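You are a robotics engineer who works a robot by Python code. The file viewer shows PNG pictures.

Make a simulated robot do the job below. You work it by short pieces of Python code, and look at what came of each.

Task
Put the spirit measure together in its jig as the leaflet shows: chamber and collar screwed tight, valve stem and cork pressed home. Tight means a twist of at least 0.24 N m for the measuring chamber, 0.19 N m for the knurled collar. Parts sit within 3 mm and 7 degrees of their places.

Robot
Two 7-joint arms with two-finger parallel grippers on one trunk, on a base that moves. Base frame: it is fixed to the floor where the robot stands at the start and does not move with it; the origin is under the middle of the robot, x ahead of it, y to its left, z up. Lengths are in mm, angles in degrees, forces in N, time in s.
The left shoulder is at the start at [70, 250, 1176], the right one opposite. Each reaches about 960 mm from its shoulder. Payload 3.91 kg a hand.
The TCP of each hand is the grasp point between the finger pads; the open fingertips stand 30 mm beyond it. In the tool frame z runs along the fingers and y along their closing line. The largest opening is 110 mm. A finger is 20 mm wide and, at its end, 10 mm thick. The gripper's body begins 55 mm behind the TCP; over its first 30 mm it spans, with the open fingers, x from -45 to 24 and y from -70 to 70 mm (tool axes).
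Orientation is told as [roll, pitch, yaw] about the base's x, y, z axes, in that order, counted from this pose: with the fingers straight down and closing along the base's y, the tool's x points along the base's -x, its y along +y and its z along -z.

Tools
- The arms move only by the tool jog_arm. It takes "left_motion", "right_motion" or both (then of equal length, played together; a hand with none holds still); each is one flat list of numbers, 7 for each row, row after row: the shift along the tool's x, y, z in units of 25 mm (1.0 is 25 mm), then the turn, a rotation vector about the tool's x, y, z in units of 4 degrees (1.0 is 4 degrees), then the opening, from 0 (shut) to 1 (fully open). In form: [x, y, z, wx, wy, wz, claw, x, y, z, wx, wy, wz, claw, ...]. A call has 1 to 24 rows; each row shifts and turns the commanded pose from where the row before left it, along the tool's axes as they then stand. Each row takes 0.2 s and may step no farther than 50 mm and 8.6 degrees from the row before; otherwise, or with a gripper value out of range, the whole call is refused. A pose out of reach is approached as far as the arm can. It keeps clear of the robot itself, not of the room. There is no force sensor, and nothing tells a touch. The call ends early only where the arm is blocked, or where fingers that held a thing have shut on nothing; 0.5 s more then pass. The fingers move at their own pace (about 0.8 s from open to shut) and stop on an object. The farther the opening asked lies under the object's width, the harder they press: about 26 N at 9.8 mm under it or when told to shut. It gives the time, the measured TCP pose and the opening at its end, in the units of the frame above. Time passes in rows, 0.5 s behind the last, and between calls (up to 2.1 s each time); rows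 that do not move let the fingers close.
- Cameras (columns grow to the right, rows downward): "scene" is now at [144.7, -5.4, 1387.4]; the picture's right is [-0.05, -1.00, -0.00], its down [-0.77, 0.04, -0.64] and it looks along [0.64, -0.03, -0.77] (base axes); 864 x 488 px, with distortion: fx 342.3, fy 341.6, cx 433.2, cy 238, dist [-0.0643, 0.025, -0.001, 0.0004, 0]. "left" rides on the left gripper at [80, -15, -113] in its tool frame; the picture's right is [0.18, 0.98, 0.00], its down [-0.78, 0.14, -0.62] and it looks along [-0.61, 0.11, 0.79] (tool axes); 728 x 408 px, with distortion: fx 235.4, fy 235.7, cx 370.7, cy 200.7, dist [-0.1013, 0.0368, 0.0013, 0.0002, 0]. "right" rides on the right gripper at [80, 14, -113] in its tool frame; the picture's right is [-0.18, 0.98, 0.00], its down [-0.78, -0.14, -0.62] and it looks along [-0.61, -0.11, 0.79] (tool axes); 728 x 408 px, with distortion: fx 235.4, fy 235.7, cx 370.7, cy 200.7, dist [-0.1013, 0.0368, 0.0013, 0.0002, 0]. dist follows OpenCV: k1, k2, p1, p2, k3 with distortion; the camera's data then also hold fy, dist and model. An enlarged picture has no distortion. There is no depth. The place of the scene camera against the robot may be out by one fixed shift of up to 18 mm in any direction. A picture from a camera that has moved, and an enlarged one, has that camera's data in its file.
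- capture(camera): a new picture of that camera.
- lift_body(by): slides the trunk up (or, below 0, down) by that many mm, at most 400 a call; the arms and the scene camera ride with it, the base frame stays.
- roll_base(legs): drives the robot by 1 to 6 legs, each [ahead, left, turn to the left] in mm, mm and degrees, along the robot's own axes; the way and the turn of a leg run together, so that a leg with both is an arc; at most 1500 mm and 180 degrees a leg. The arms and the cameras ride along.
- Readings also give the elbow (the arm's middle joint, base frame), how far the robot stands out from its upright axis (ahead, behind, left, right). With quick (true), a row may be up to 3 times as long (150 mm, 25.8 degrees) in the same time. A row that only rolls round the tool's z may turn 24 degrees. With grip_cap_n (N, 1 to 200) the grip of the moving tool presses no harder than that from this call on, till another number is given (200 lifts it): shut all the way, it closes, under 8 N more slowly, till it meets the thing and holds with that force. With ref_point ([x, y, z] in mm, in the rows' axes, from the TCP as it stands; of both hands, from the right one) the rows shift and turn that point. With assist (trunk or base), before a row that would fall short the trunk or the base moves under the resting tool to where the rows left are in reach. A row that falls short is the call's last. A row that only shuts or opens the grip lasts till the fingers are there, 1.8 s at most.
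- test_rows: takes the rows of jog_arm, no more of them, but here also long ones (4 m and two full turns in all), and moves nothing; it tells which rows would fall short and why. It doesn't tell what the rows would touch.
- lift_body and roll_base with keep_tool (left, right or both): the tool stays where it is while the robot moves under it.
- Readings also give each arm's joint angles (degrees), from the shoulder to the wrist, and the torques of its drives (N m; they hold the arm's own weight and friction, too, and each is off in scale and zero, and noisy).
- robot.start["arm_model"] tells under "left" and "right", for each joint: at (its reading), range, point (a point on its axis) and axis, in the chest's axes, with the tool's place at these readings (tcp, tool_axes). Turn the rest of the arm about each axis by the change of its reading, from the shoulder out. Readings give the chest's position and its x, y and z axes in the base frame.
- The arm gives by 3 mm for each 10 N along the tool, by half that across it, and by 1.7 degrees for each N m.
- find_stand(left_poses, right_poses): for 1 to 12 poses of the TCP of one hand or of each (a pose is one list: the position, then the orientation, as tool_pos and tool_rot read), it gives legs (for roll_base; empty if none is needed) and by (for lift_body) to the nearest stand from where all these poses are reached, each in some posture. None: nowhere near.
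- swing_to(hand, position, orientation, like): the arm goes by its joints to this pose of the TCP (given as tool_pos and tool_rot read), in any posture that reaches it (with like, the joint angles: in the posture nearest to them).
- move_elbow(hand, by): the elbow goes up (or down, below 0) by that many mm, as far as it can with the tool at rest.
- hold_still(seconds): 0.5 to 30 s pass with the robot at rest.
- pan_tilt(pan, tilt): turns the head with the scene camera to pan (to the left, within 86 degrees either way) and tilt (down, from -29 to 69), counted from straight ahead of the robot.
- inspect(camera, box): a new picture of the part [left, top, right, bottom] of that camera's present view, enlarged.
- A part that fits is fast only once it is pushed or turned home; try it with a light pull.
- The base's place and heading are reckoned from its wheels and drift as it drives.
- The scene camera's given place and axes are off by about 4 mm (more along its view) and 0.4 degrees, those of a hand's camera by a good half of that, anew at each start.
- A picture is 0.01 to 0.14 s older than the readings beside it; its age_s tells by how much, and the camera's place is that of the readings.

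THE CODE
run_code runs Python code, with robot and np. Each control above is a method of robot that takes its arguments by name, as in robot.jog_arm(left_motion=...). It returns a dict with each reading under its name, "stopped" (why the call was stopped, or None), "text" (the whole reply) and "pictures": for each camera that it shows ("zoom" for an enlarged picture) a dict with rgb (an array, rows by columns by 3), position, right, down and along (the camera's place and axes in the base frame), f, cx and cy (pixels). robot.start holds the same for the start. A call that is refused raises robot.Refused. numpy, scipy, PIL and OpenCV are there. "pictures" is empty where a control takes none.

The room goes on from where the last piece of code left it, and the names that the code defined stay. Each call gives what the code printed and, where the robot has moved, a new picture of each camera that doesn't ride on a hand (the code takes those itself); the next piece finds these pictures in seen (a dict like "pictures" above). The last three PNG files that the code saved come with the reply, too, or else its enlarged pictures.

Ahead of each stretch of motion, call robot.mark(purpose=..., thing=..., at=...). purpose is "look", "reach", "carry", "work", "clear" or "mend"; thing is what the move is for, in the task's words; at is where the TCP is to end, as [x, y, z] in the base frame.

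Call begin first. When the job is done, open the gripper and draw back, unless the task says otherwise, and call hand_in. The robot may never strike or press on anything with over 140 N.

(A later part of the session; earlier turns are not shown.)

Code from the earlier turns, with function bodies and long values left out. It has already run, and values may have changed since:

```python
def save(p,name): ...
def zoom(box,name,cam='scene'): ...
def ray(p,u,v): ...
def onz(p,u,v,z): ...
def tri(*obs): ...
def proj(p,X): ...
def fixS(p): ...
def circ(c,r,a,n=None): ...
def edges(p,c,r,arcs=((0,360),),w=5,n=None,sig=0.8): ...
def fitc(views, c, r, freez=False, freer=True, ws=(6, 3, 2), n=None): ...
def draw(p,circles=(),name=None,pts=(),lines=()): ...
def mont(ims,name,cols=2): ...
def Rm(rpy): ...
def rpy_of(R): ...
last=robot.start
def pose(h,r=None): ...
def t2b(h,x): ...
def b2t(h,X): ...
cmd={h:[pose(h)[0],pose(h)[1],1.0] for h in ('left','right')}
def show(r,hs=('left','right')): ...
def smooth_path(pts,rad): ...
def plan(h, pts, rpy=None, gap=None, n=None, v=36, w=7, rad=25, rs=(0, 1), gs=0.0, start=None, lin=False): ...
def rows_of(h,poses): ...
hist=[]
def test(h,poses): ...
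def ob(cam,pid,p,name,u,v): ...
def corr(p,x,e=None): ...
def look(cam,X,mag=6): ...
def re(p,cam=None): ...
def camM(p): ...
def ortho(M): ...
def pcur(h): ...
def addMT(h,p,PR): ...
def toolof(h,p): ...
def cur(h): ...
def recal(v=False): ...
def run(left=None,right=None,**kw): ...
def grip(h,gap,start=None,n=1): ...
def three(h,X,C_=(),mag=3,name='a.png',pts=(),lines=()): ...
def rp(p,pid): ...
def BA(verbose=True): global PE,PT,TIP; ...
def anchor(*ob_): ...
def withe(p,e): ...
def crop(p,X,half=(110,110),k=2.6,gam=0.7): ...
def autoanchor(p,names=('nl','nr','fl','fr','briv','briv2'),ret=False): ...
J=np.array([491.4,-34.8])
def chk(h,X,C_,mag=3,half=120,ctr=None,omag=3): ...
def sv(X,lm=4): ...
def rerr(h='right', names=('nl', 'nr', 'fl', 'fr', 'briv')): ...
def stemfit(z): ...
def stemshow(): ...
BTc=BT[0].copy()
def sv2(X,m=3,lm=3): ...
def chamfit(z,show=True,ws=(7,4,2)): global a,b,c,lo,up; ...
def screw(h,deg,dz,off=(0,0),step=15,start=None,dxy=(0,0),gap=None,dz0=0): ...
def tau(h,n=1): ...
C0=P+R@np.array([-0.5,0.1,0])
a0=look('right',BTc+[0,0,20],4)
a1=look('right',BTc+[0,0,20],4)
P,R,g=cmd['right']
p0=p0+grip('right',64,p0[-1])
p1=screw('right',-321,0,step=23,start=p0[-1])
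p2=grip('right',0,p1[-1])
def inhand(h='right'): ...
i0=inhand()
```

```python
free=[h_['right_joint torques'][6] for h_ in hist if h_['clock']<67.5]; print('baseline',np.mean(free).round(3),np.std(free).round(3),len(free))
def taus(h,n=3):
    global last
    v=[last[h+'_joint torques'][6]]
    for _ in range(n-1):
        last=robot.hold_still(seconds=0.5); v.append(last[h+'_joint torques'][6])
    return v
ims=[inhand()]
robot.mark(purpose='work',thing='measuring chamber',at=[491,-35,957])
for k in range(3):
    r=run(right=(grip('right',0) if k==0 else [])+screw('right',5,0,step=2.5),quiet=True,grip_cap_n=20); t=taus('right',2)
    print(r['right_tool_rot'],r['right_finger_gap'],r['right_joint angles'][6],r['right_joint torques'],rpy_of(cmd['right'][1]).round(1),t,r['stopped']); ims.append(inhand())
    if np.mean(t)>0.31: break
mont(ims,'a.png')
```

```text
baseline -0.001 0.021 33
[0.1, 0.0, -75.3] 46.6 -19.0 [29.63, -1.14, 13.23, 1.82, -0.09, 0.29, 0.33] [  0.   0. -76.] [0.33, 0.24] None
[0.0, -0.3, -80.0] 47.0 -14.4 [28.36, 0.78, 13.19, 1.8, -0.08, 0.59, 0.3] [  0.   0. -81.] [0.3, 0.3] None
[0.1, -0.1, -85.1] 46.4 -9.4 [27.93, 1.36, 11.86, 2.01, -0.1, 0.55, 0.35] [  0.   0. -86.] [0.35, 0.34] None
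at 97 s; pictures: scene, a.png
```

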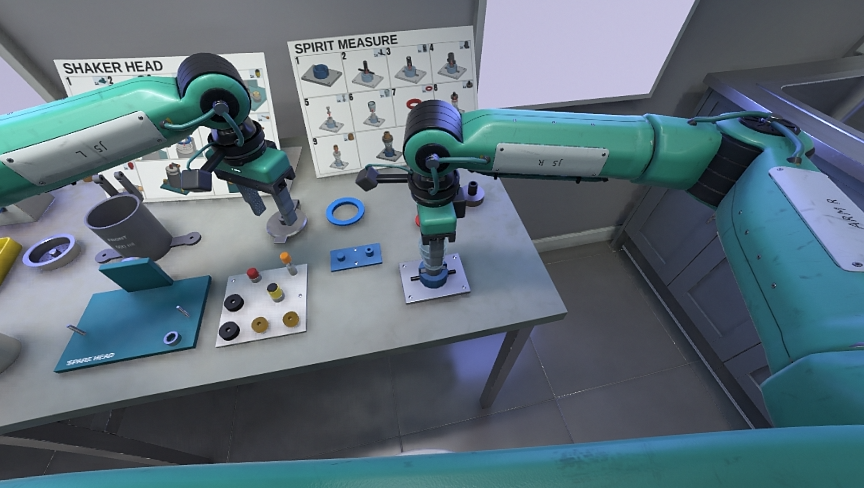

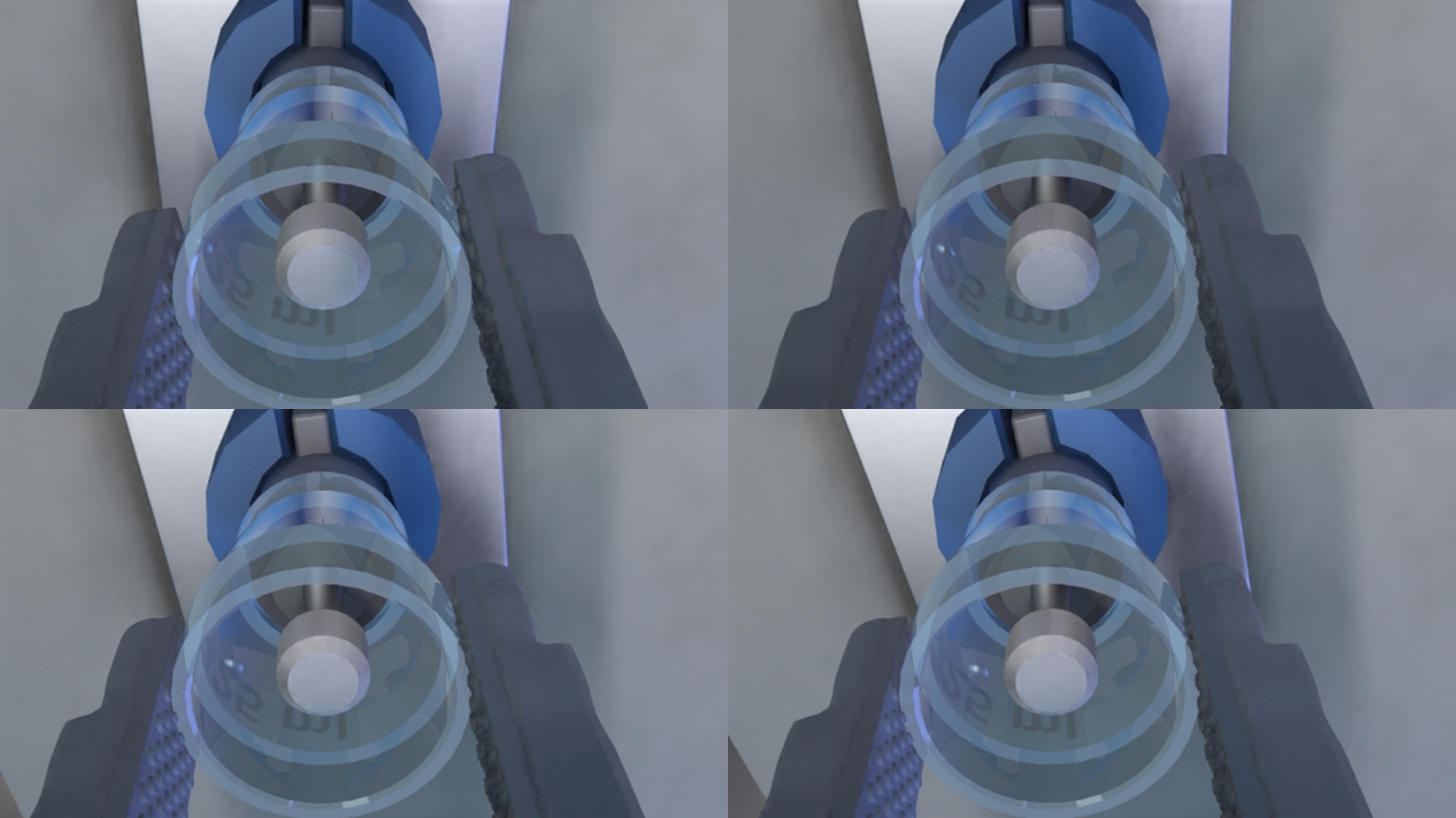

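```python
robot.mark(purpose='work',thing='measuring chamber',at=[491,-35,957])
r=run(right=screw('right',6,-0.3,step=2),quiet=True,grip_cap_n=24); t=taus('right',2)
print(r['right_tool_rot'],r['right_finger_gap'],r['right_joint torques'],rpy_of(cmd['right'][1]).round(1),t,r['stopped'])
mont([ims[-1],inhand()],'b.png')
chamfit(893.8)
sv_=[look('scene',PT['seal']),withe(look('left',PT['seal'],5),rerr('left'))]
se=fitc([(x,None) for x in sv_],PT['seal'],16,True,ws=(6,3,2));print(se)
mont([draw(crop(x,PT['seal'],(150,110),2.8),[se[:2],(se[0],24),(se[0]-[0,0,5],24),([*se[0][:2],839.7],20)]) for x in sv_],'c.png')
```

```text
[0.2, 0.0, -91.0] 46.7 [25.79, 0.62, 10.64, 1.8, 0.02, 0.78, 0.44] [  0.   0. -92.] [0.44, 0.39] None
['nr', 'fr'] scene pose err [-0.06 -0.1  -0.02 -0.01  0.01 -0.01] res 0.2
['nl', 'nr', 'fl', 'fr'] left pose err [-0.   -0.36 -0.02 -0.02 -0.01 -0.04] res 0.4
low (array([490.98, -34.73, 894.42]), 18.1, 0.068)
['nl', 'nr', 'fl', 'fr'] left pose err [-0.   -0.36 -0.02 -0.02 -0.01 -0.04] res 0.4
(array([638.1 , -27.03, 849.53]), 16.09, 0.305)
at 98 s; pictures: scene, b.png, a.png, c.png
```

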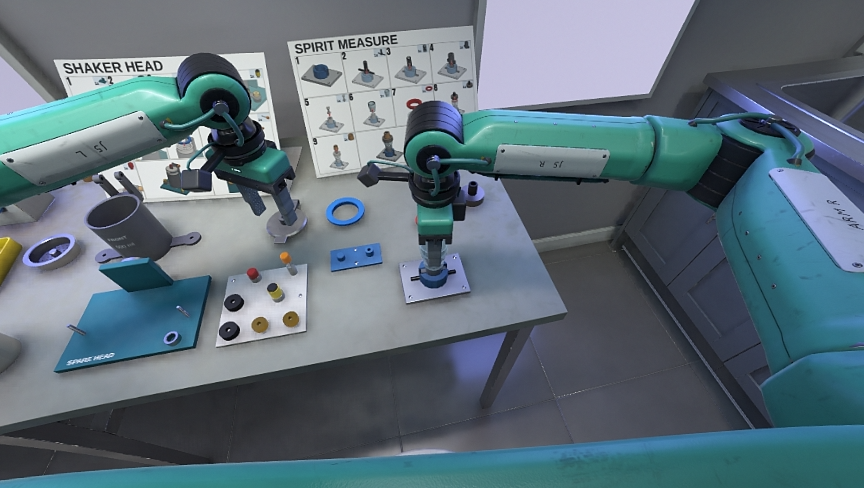

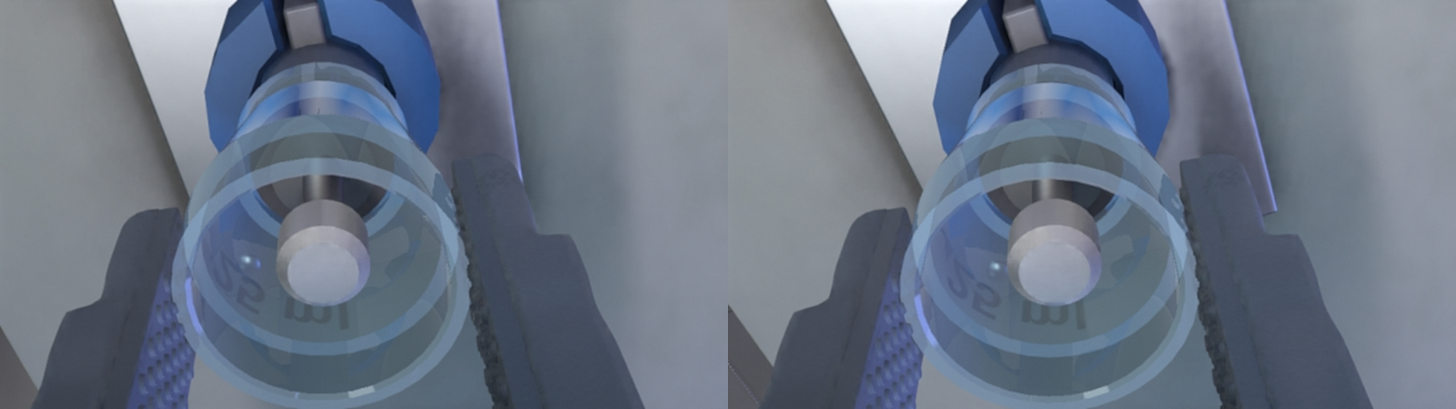

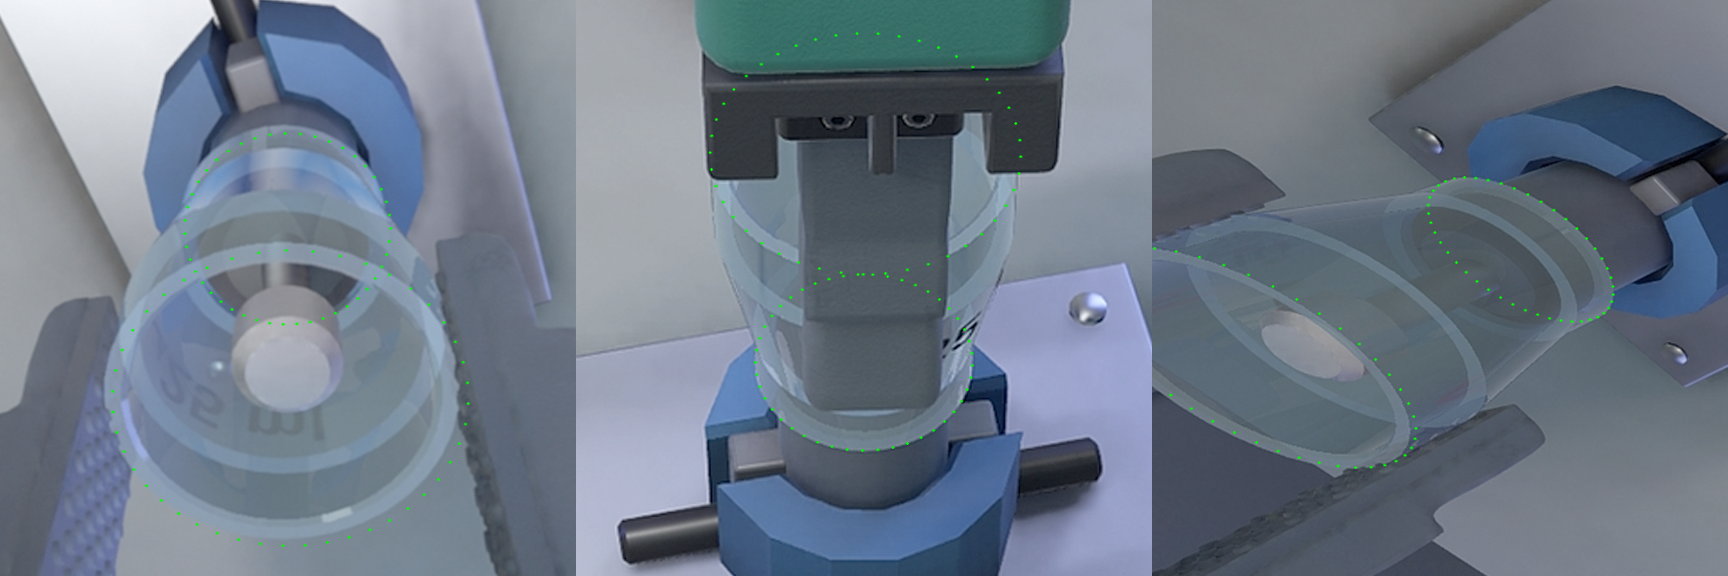

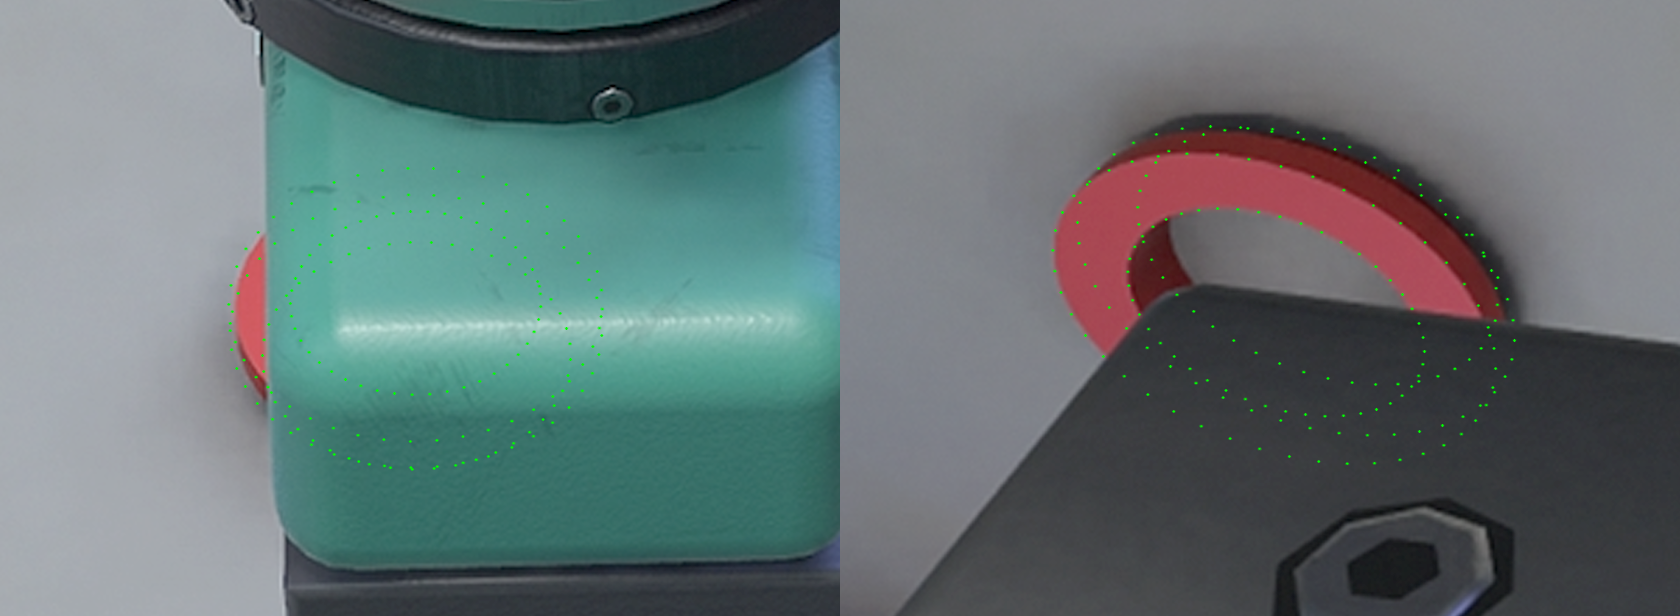

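```python
SE=PT['seal'].copy()
robot.mark(purpose='clear',thing='measuring chamber',at=[491,-35,1000])
r=run(right=grip('right',72),quiet=True,grip_cap_n=200)
robot.mark(purpose='reach',thing='seal ring',at=[SE[0],SE[1],897])
P0=cmd['right'][0]
p1=plan('right',[[P0[0],P0[1],1008],[600,-30,1000],[SE[0],SE[1],940],[SE[0],SE[1]-0.5,895]],[0,0,-32],v=34,rad=22,rs=(0.12,0.85));print(len(p1),test('right',p1),[p[0].round() for p in p1[:6]])
r=run(right=p1)
a=look('right',SE,3.5);b=look('scene',SE)
se=fitc([(a,None)],SE,16,False,False,ws=(9,4,2));se2=fitc([(a,None)],se[0],24,False,True,ws=(4,2));print(se,se2,fitc([(b,None)],SE,16,False,False,ws=(9,4,2)))
js=autoanchor(look('scene',[*J,915]));jl=withe(look('left',[*J,930],2.5),rerr('left'))
CT=fitc([(js,None),(jl,None)],[491.3,-34.6,949.5],24.1,True,ws=(5,3,2));print('rim',CT)
mont([draw(a,[se[:2],se2[:2]]),draw(b,[se[:2]]),draw(js,[CT[:2]]),draw(jl,[CT[:2]])],'a.png')
```

```text
16 every row is in reach [array([491., -35., 963.]), array([491., -35., 974.]), array([491., -35., 988.]), array([ 498.,  -35., 1003.]), array([ 516.,  -34., 1006.]), array([ 536.,  -33., 1005.])]
t 102.5 stopped None chest [5.4, 0.9, 1182.6]
right [636.4, -28.0, 896.8] [-0.2, 0.0, -32.2] gap 71.9 q [80.7, 17.5, -90.3, 81.2, -98.5, 85.6, -83.8] tau [32.11, -0.37, 11.74, 2.57, -0.19, 0.45, 0.04] el [452.9, -351.7, 1120.1]
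right err [0.15 0.08 1.8 ] [-0.17  0.11 -0.2 ]
right now [635.44 -28.69 896.96] [-9.000e-02 -3.000e-02 -3.219e+01] err [-0.81 -0.61  1.96]
(array([637.36, -27.56, 850.23]), 16.0, 0.159) (array([637.3 , -27.54, 850.23]), 23.74, 0.058) (array([637.14, -27.55, 850.23]), 16.0, 0.168)
['nr', 'fl', 'fr'] scene pose err [-0.07 -0.05 -0.04 -0.01  0.01 -0.  ] res 0.3
['nl', 'nr', 'fl', 'fr'] left pose err [-0.01 -0.31 -0.02 -0.01 -0.01 -0.02] res 0.3
rim (array([491.17, -34.72, 949.94]), 23.99, 0.146)
at 102 s; pictures: scene, a.png
```

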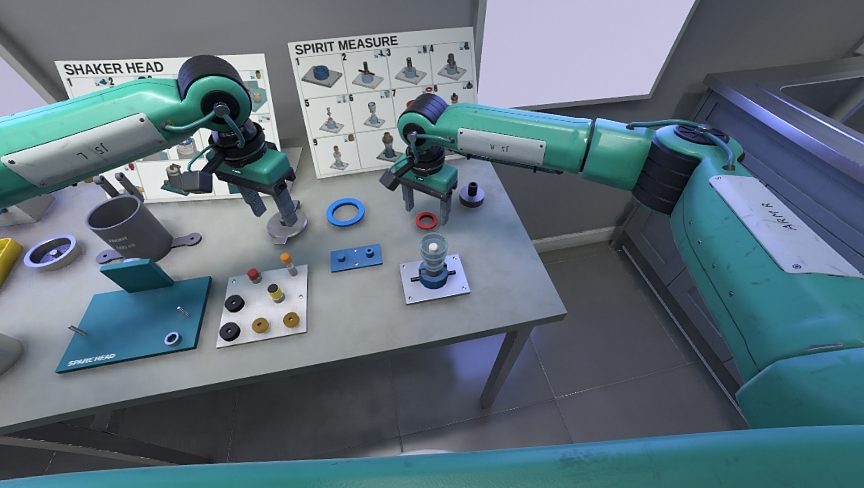

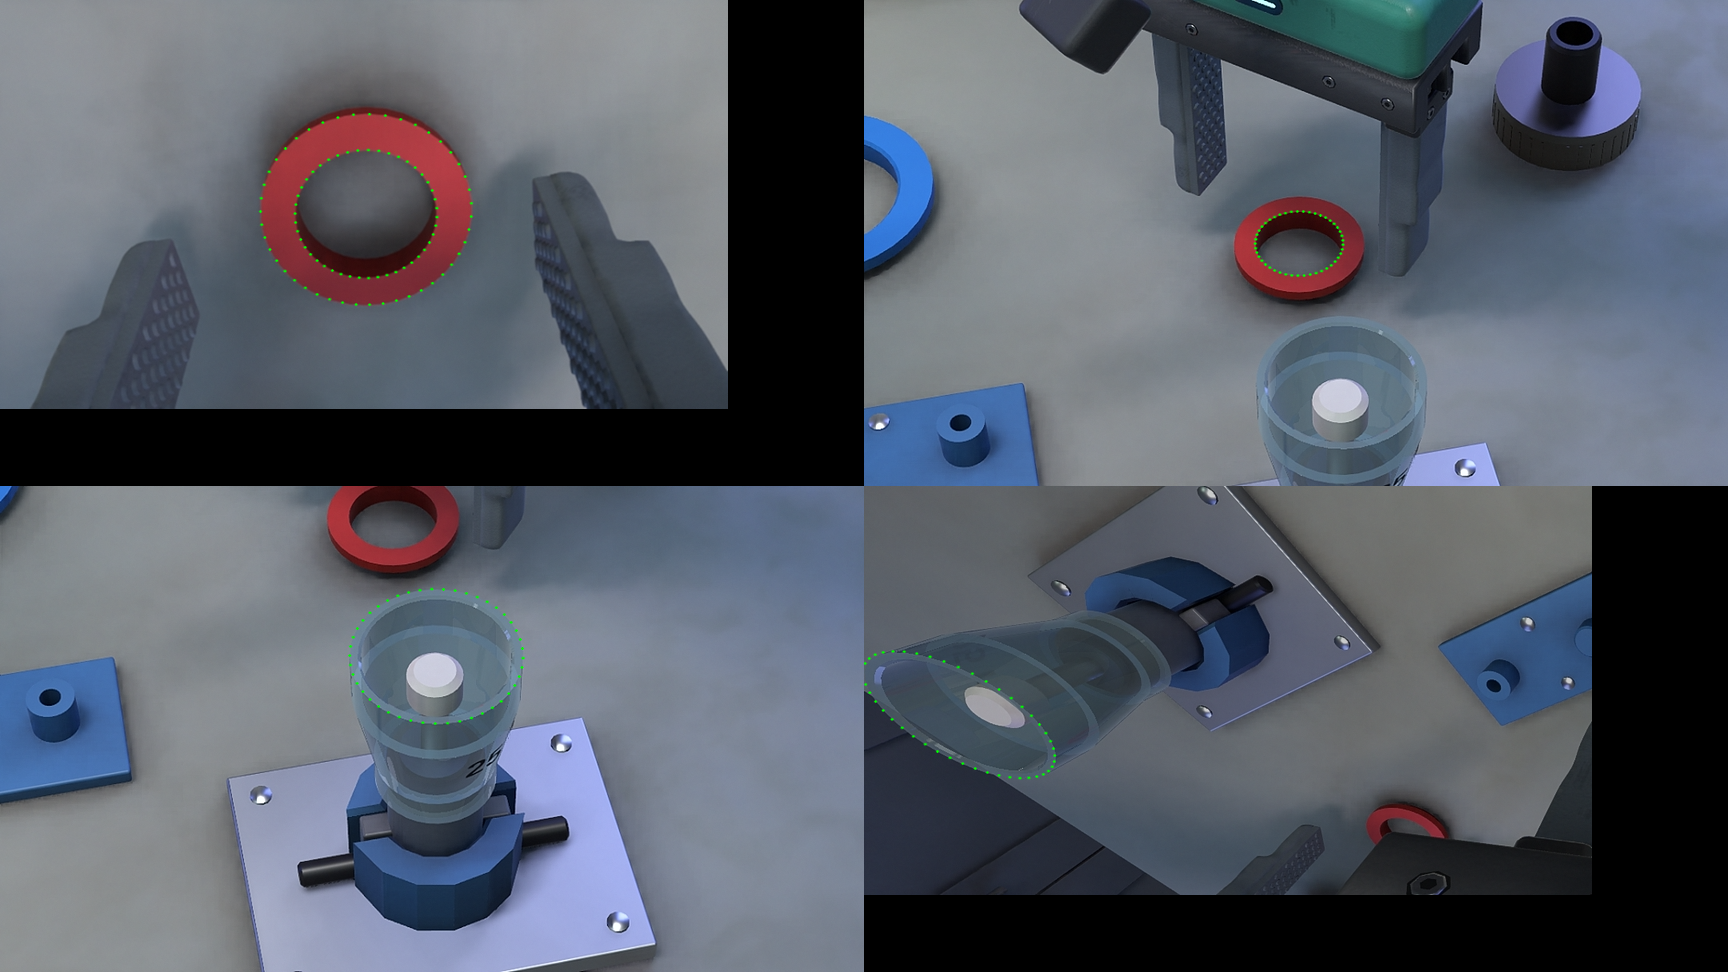

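```python
robot.mark(purpose='reach',thing='seal ring',at=[637.3,-27.6,874])
p1=plan('right',[637.4,-27.7,872],[0.1,0,-32],v=11)
r=run(right=p1+grip('right',0,p1[-1]),grip_cap_n=12)
a=look('right',SE,4);b=look('scene',SE);c=withe(look('left',SE,6),rerr('left'))
mont([a['rgb'],b['rgb'],c['rgb']],'a.png')
```

```text
t 105.1 stopped None chest [4.1, 1.6, 1173.6]
right [638.2, -27.9, 874.8] [-0.2, 0.0, -31.8] gap 46.0 q [79.8, 17.2, -90.8, 80.3, -99.1, 84.6, -84.6] tau [32.6, -0.53, 11.89, 2.36, -0.12, 0.5, -0.01] el [449.9, -351.1, 1105.8]
right err [ 0.8 -0.2  2.8] [-0.25  0.16  0.2 ]
right now [638.3  -27.34 874.98] [-3.00e-02  2.00e-02 -3.18e+01] err [0.9  0.36 2.98]
['nl', 'nr', 'fl', 'fr'] left pose err [-0.03 -0.33 -0.03  0.   -0.01 -0.01] res 0.3
at 105 s; pictures: scene, a.png
```

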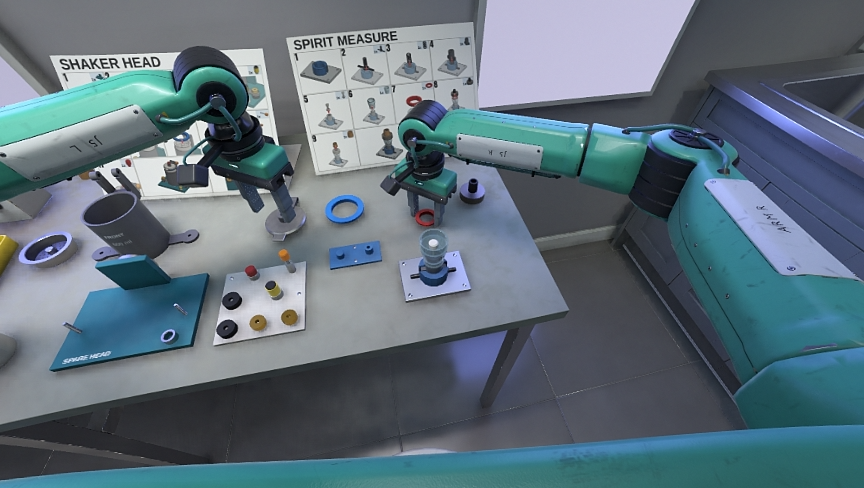

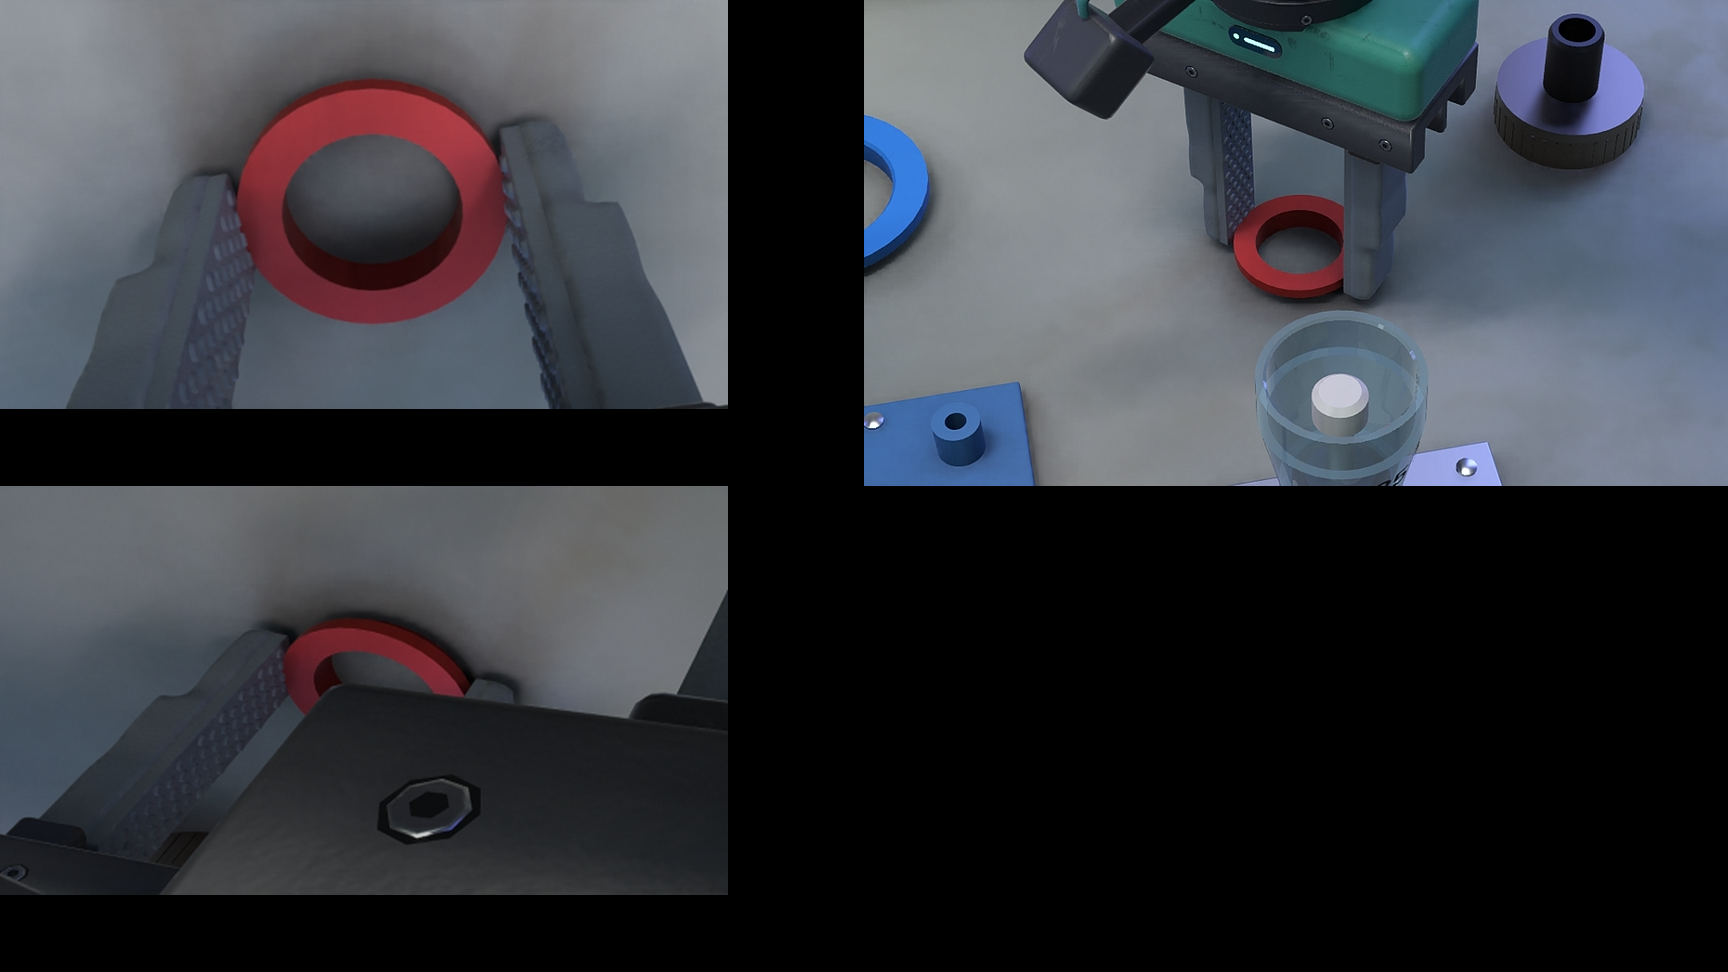

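```python
robot.mark(purpose='carry',thing='seal ring',at=[492,-35,990])
p1=plan('right',[[637.4,-27.7,930],[575,-31,1004],[492.3,-35,1004],[492.3,-35,988.5]],[0.1,0,-32],v=28,rad=30);print([p[0].round() for p in p1[-8:]])
r=run(right=p1)
def sealfit(z):
    global a,b,c,se
    X=np.array([*CT[0][:2],z])
    a=autoanchor(look('right',X-[0,0,20],2.5));b=autoanchor(look('scene',X-[0,0,35]));c=withe(look('left',X,3),rerr('left'))
    se=fitc([(a,None),(b,None),(c,((-30,160),))],X,16,True,False,ws=(8,4,2));print('seal',se)
    mont([draw(crop(x,X-[0,0,8],(hh,hh),288/hh),[se[:2],CT[:2]]) for x,hh in zip((a,b,c),(120,130,160))],'a.png',3)
sealfit(964.5)
```

```text
[array([613., -29., 959.]), array([595., -30., 980.]), array([575., -31., 997.]), array([ 550.,  -32., 1004.]), array([ 526.,  -33., 1004.]), array([ 506.,  -34., 1003.]), array([493., -35., 998.]), array([492., -35., 988.])]
t 107.9 stopped None chest [3.9, 1.5, 1173.7]
right [492.2, -33.7, 988.6] [-0.2, 0.0, -31.8] gap 45.9 q [87.0, 25.0, -85.3, 110.9, -91.5, 94.1, -62.4] tau [27.51, 0.71, 11.92, 1.49, -0.1, 0.42, -0.03] el [441.7, -403.2, 1155.5]
right err [-0.1  1.3  0.1] [-0.25  0.16  0.2 ]
right now [492.07 -33.12 988.71] [-8.000e-02  1.000e-02 -3.179e+01] err [-0.23  1.88  0.21]
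['fl'] right pose err [ 0.47 -0.29  0.17 -0.02 -0.04 -0.02] res 0.3
['fr'] scene pose err [-0.03 -0.07 -0.01 -0.01  0.   -0.01] res 0.2
['nl', 'nr', 'fl', 'fr'] left pose err [-0.   -0.36  0.05 -0.02 -0.01 -0.03] res 0.3
seal (array([492.18, -33.3 , 965.02]), 16.0, 0.249)
at 108 s; pictures: scene, a.png
```

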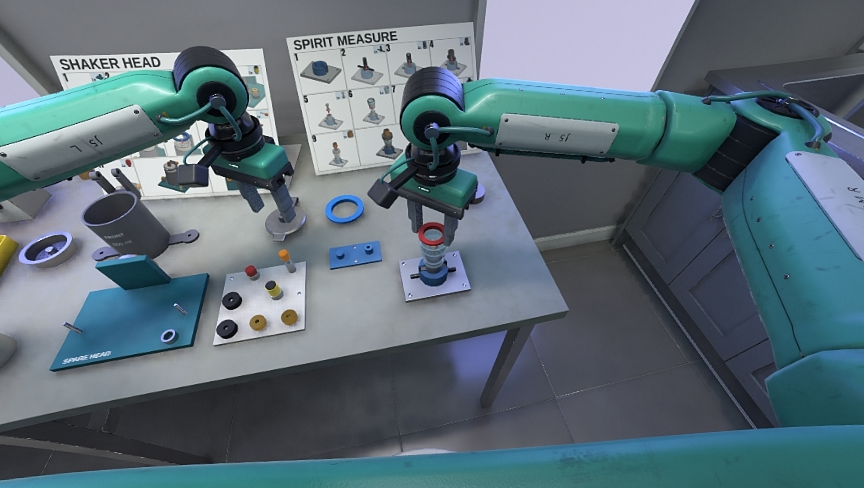

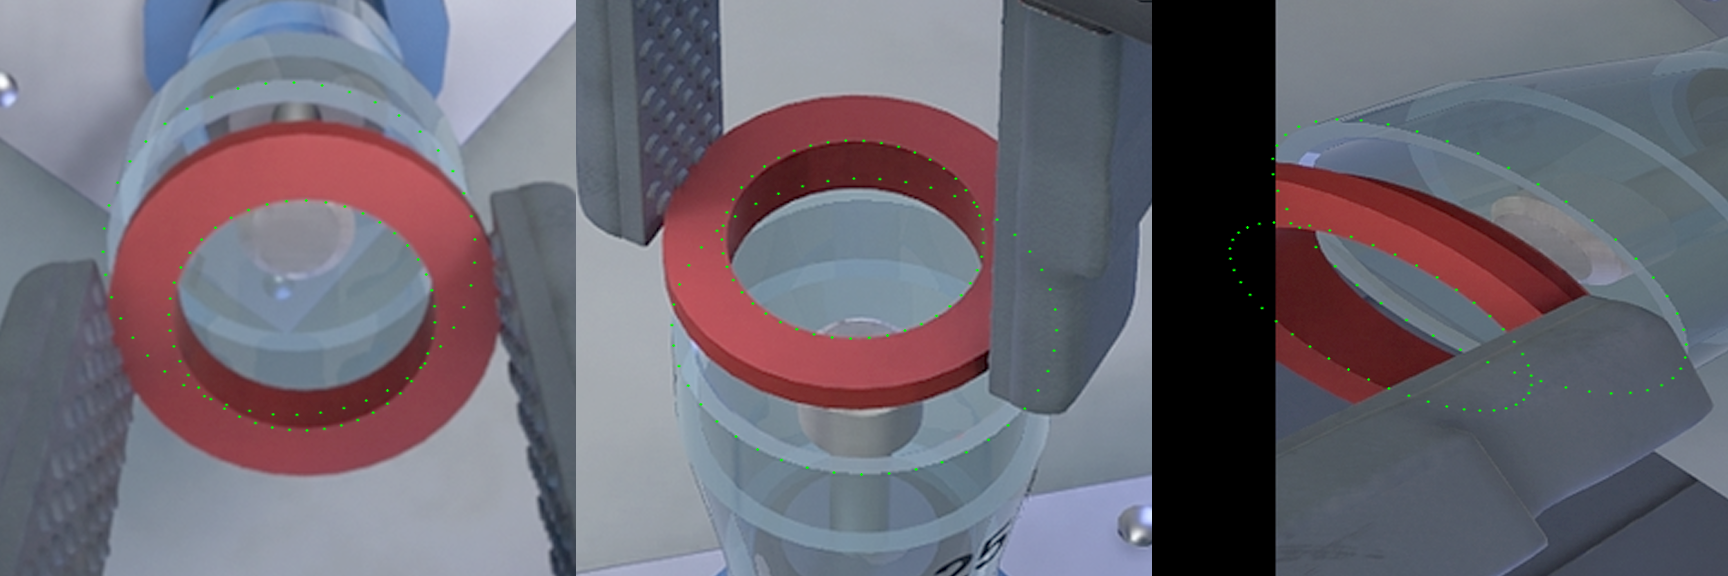

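```python
robot.mark(purpose='carry',thing='seal ring',at=[491.5,-36,980])
r=run(right=plan('right',[[491.5,-36.2,986],[491.5,-36.2,979]],n=6,rad=1))
def sealfit(z):
    global a,b,c,se
    X=np.array([*CT[0][:2],z])
    a=autoanchor(look('right',X-[0,0,20],2.5));b=autoanchor(look('scene',X-[0,0,35]));c=withe(look('left',X,3),rerr('left'))
    se=fitc([(a,None),(b,None),(c,((-30,160),))],X,15.7,True,True,ws=(8,4,2));print('seal',se)
    mont([draw(crop(x,X-[0,0,8],(hh,hh),288/hh),[se[:2],CT[:2]]) for x,hh in zip((a,b,c),(120,130,160))],'a.png',3)
sealfit(956)
```

```text
t 109.2 stopped None chest [3.7, 1.4, 1173.6]
right [490.3, -36.3, 979.4] [-0.1, 0.0, -31.8] gap 45.9 q [86.3, 25.4, -85.9, 111.4, -92.4, 93.5, -62.4] tau [27.5, 0.84, 11.72, 1.84, -0.18, 0.45, -0.02] el [439.7, -404.2, 1151.5]
right err [-1.2 -0.1  0.4] [-0.17  0.11  0.2 ]
right now [489.1  -35.5  980.36] [ -0.04   0.11 -31.84] err [-2.4   0.7   1.36]
[] ['nr', 'fr'] scene pose err [-0.08 -0.09 -0.03 -0.01  0.01 -0.01] res 0.3
['nl', 'nr', 'fl', 'fr'] left pose err [-0.02 -0.39 -0.03 -0.01 -0.01 -0.03] res 0.4
seal (array([490.13, -35.95, 955.81]), 15.84, 0.192)
at 109 s; pictures: scene, a.png
```

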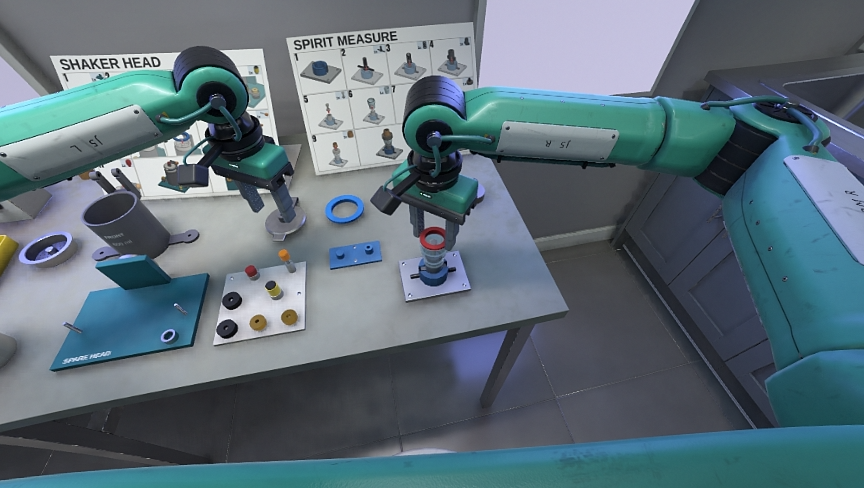

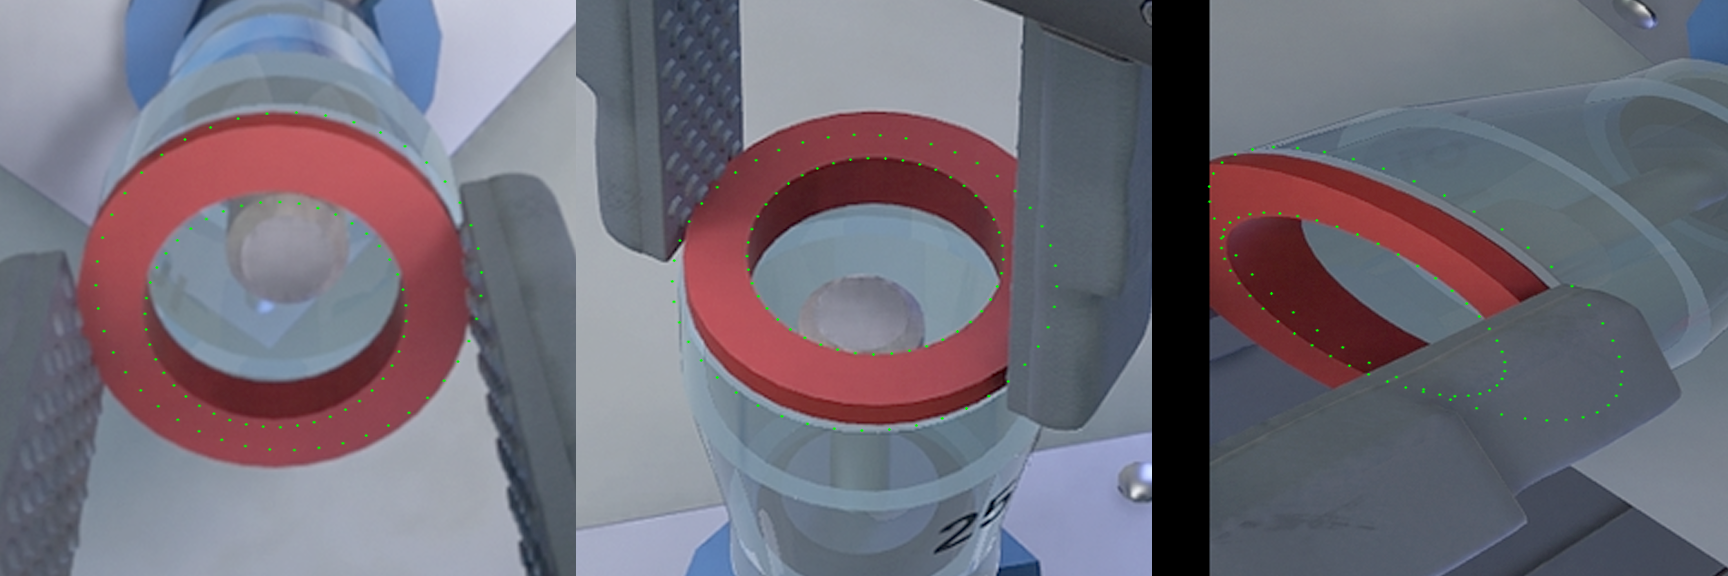

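```python
robot.mark(purpose='carry',thing='seal ring',at=[491.8,-35.8,978])
p0=plan('right',[491.8,-35.8,977.8],n=2)
r=run(right=p0+grip('right',80,p0[-1]),quiet=True)
CO=PT['coltop'].copy()
robot.mark(purpose='reach',thing='knurled collar',at=[CO[0],CO[1],925])
P0=cmd['right'][0]
p1=plan('right',[[P0[0],P0[1],1008],[670,-118,990],[CO[0],CO[1]-0.3,950],[CO[0],CO[1]-0.3,923]],[0.1,0,12],v=34,rad=20,rs=(0.1,0.85));print(len(p1),test('right',p1),[p[0].round() for p in p1[:5]])
r=run(right=p1,grip_cap_n=200)
a=look('right',CO-[0,0,20],3.5);b=look('scene',CO-[0,0,20])
co=fitc([(a,None)],CO-[0,0,27],28,False,True,ws=(9,4,2));co2=fitc([(a,None)],CO,6.8,False,True,ws=(9,4,2));print(co,co2,fitc([(b,None)],CO,6.8,False,True,ws=(6,4,2)))
js=autoanchor(look('scene',[*J,915]));jl=withe(look('left',[*J,930],2.5),rerr('left'))
SL=fitc([(js,None),(jl,None)],[491,-35,954],15.8,True,ws=(6,3,2));print('seal',SL)
mont([draw(a,[co[:2],co2[:2],([*co[0][:2],839.7],28)]),draw(b,[co[:2]]),draw(js,[SL[:2]]),draw(jl,[SL[:2]])],'a.png')
```

```text
12 every row is in reach [array([492., -36., 989.]), array([ 499.,  -39., 1005.]), array([ 521.,  -49., 1005.]), array([ 548.,  -62., 1002.]), array([577., -75., 999.])]
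t 112.9 stopped None chest [5.4, 1.6, 1176.1]
right [708.4, -137.4, 922.3] [0.0, 0.1, 11.9] gap 80.4 q [83.2, 24.5, -87.7, 72.2, -95.8, 87.4, -144.3] tau [33.39, 1.1, 11.6, 2.34, -0.21, 0.45, 0.03] el [438.4, -397.9, 1132.4]
right err [ 1.82 -2.6  -0.7 ] [-0.12  0.08 -0.1 ]
right now [ 708.81 -136.93  924.35] [1.000e-02 1.000e-01 1.205e+01] err [ 2.23 -2.13  1.35]
(array([ 708.28, -134.61,  858.5 ]), 28.24, 0.059) (array([ 708.42, -134.5 ,  885.5 ]), 6.89, 0.051) (array([ 706.66, -134.53,  885.5 ]), 6.79, 0.072)
['nr', 'fl', 'fr'] scene pose err [-0.05 -0.05 -0.04 -0.01  0.01 -0.  ] res 0.3
['nl', 'nr', 'fl', 'fr'] left pose err [-0.01 -0.33 -0.01  0.   -0.01 -0.01] res 0.3
seal (array([491.47, -35.25, 953.84]), 15.92, 0.134)
at 113 s; pictures: scene, a.png
```

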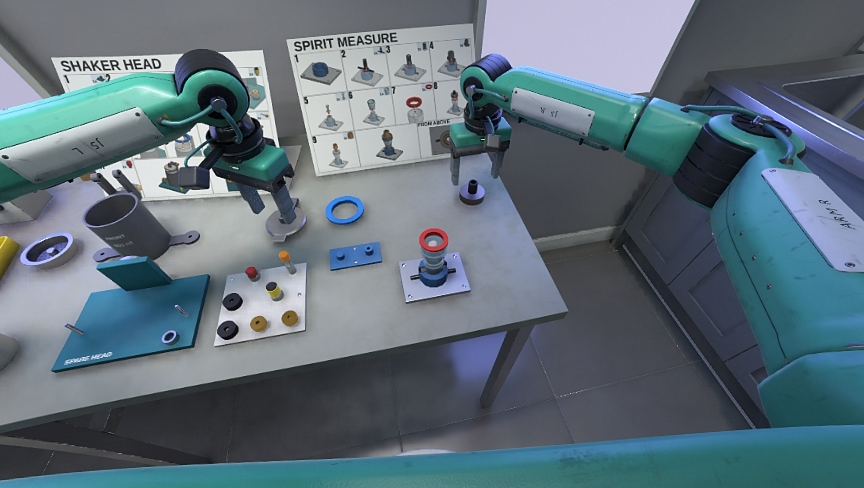

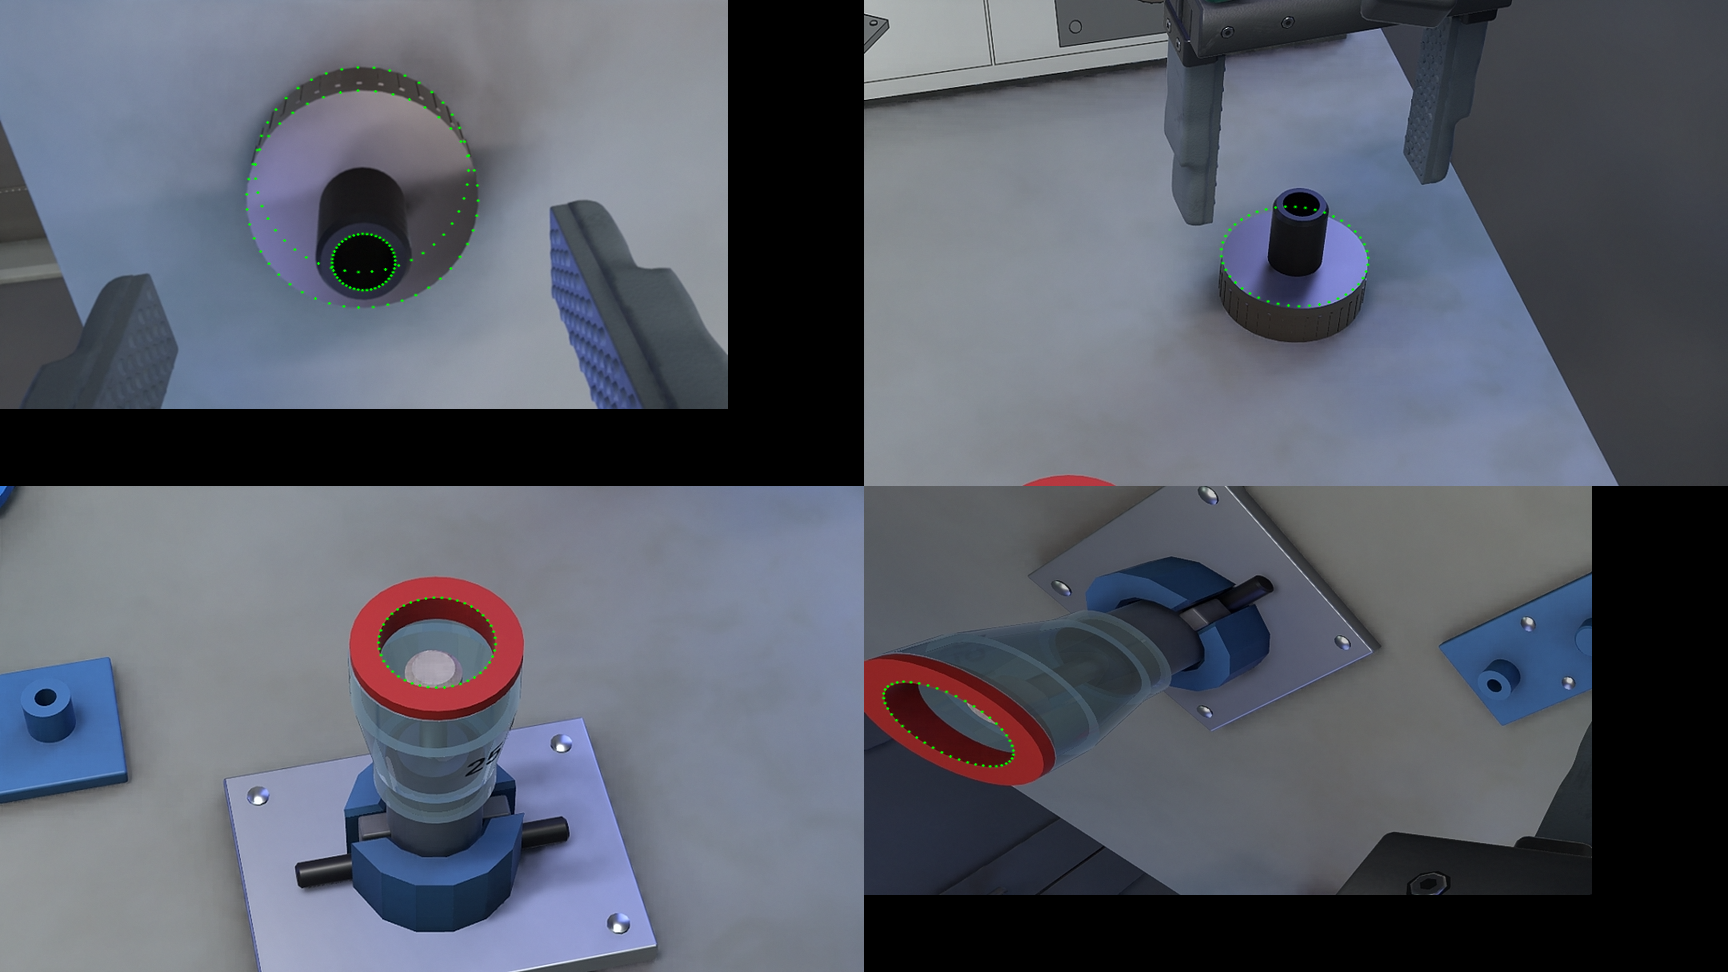

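```python
robot.mark(purpose='reach',thing='knurled collar',at=[706.6,-134.5,873.5])
p1=plan('right',[706.4,-134.2,872],[0.1,0,12],v=16)
r=run(right=p1+grip('right',0,p1[-1]),grip_cap_n=16)
a=look('right',CO-[0,0,20],3.5);b=look('scene',CO-[0,0,20])
P,R=toolof('right',a)
co=fitc([(a,((-40,60),(140,240)))],[*P[:2],858.5],28.2,False,False,ws=(9,4,2));co2=fitc([(a,None)],[*P[:2],885.5],6.8,False,True,ws=(9,4,2));print(co,co2,R.T@(co[0]-P),R.T@(co2[0]-P))
mont([draw(x,[co[:2],co2[:2]]) for x in (a,b)],'a.png')
```

```text
t 115.5 stopped None chest [5.3, 1.6, 1176.1]
right [706.5, -136.0, 872.8] [0.1, 0.0, 11.9] gap 55.5 q [79.6, 24.0, -89.1, 71.1, -98.0, 83.5, -144.6] tau [33.72, 1.33, 11.2, 2.21, -0.15, 0.54, 0.01] el [438.0, -395.3, 1110.6]
right err [ 0.1 -1.8  0.8] [ 0.  -0.  -0.1]
right now [ 703.98 -135.14  874.52] [ 0.1  -0.1  12.01] err [-2.42 -0.94  2.52]
(array([ 705.35, -134.66,  858.5 ]), 28.2, 0.056) (array([ 705.4 , -134.63,  885.5 ]), 6.89, 0.026) [-1.41092718  0.16066843 16.02206883] [ -1.51440186   0.22706517 -10.97771422]
at 116 s; pictures: scene, a.png
```

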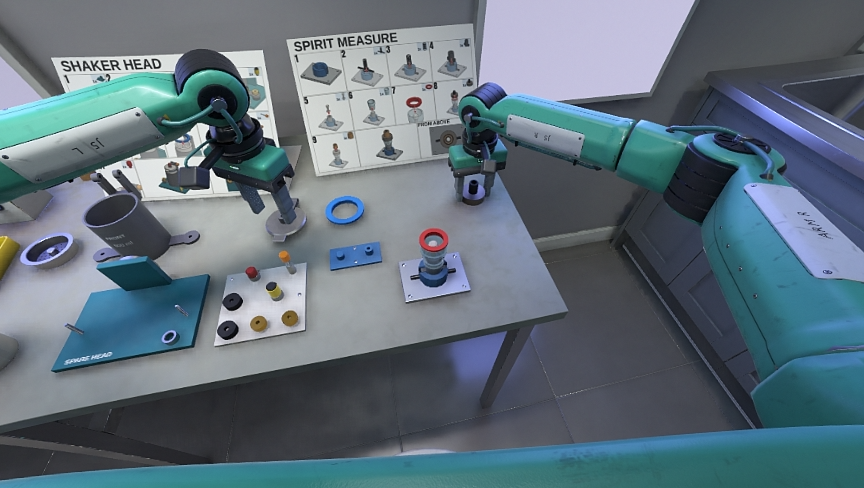

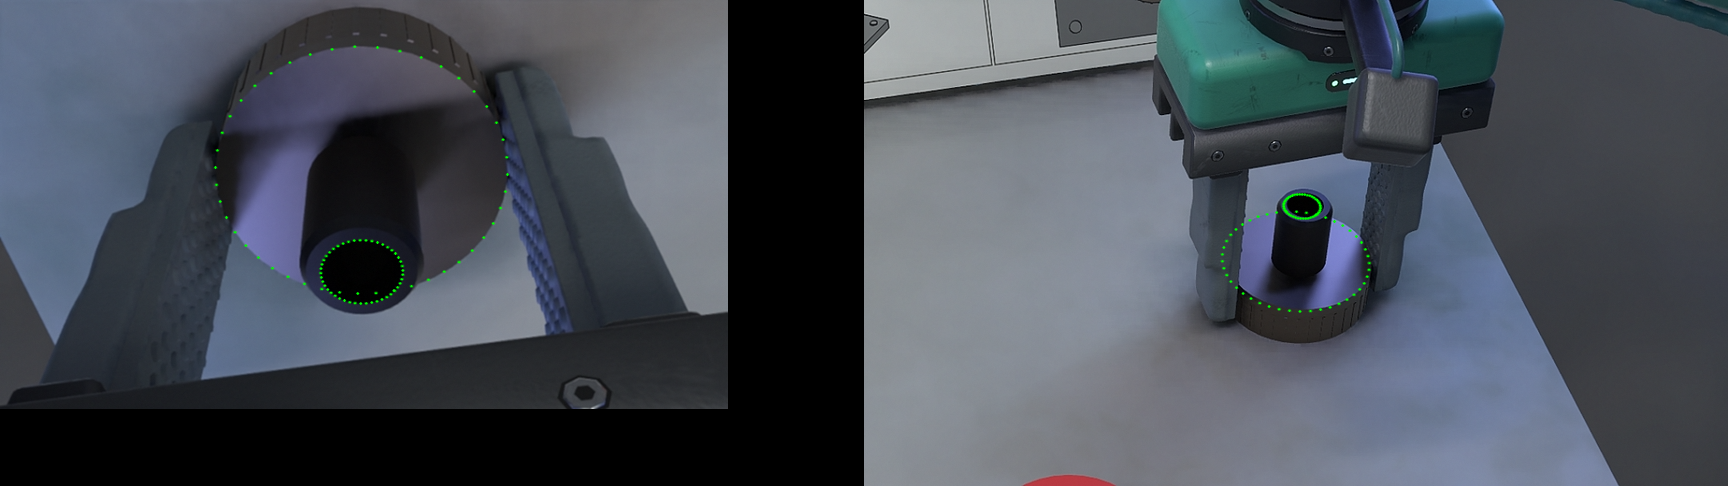

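```python
robot.mark(purpose='carry',thing='knurled collar',at=[491,-36,993])
p1=plan('right',[[706.4,-134.2,925],[590,-80,1008],[491.2,-36.2,1008],[491.2,-36.2,992]],[0,0,64],v=30,rad=30,rs=(0.12,0.9));print(len(p1),test('right',p1),[p[0].round() for p in p1[-8:]])
r=run(right=p1)
def colfit(z,show=True):
    # z: guess of the collar's lower edge
    global a,b,c,cl,ct
    X=np.array([491.2,-34.8,z])
    a=look('right',X+[0,0,20],3);b=autoanchor(look('scene',X-[0,0,20]));c=withe(look('left',X,3),rerr('left'))
    cl=fitc([(b,((120,290),)),(c,((20,200),))],X,28.2,True,False,ws=(8,4,2));print('collar foot',cl)
    if show: mont([draw(crop(x,X+[0,0,dz],(hh,hh),288/hh),[cl[:2],(cl[0]+[0,0,18.8],28.2),(cl[0]+[0,0,45.8],6.9)]) for x,hh,dz in zip((a,b,c),(160,170,190),(20,10,-15))],'a.png',3)
colfit(958.5)
```

```text
15 every row is in reach [array([611., -90., 993.]), array([ 588.,  -79., 1004.]), array([ 563.,  -68., 1008.]), array([ 540.,  -58., 1008.]), array([ 520.,  -49., 1008.]), array([ 503.,  -41., 1007.]), array([ 491.,  -36., 1001.]), array([491., -36., 992.])]
t 119.0 stopped None chest [5.0, 1.8, 1176.1]
right [489.8, -34.2, 992.8] [-0.1, 0.2, 64.2] gap 55.2 q [87.2, 25.3, -85.7, 111.5, -91.5, 93.9, -158.1] tau [27.38, 0.88, 11.75, 1.83, -0.22, 0.46, 0.02] el [441.0, -402.4, 1161.4]
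right err [-1.4  2.   0.8] [-0.22 -0.    0.2 ]
right now [488.77 -35.3  994.08] [-0.2   0.12 64.16] err [-2.43  0.9   2.08]
['fl', 'fr'] scene pose err [-0.03 -0.06 -0.01 -0.01  0.   -0.  ] res 0.5
['nl', 'nr', 'fl', 'fr'] left pose err [ 0.   -0.27 -0.   -0.01 -0.01 -0.03] res 0.3
collar foot (array([490.32, -34.11, 958.98]), 28.2, 0.125)
at 119 s; pictures: scene, a.png
```

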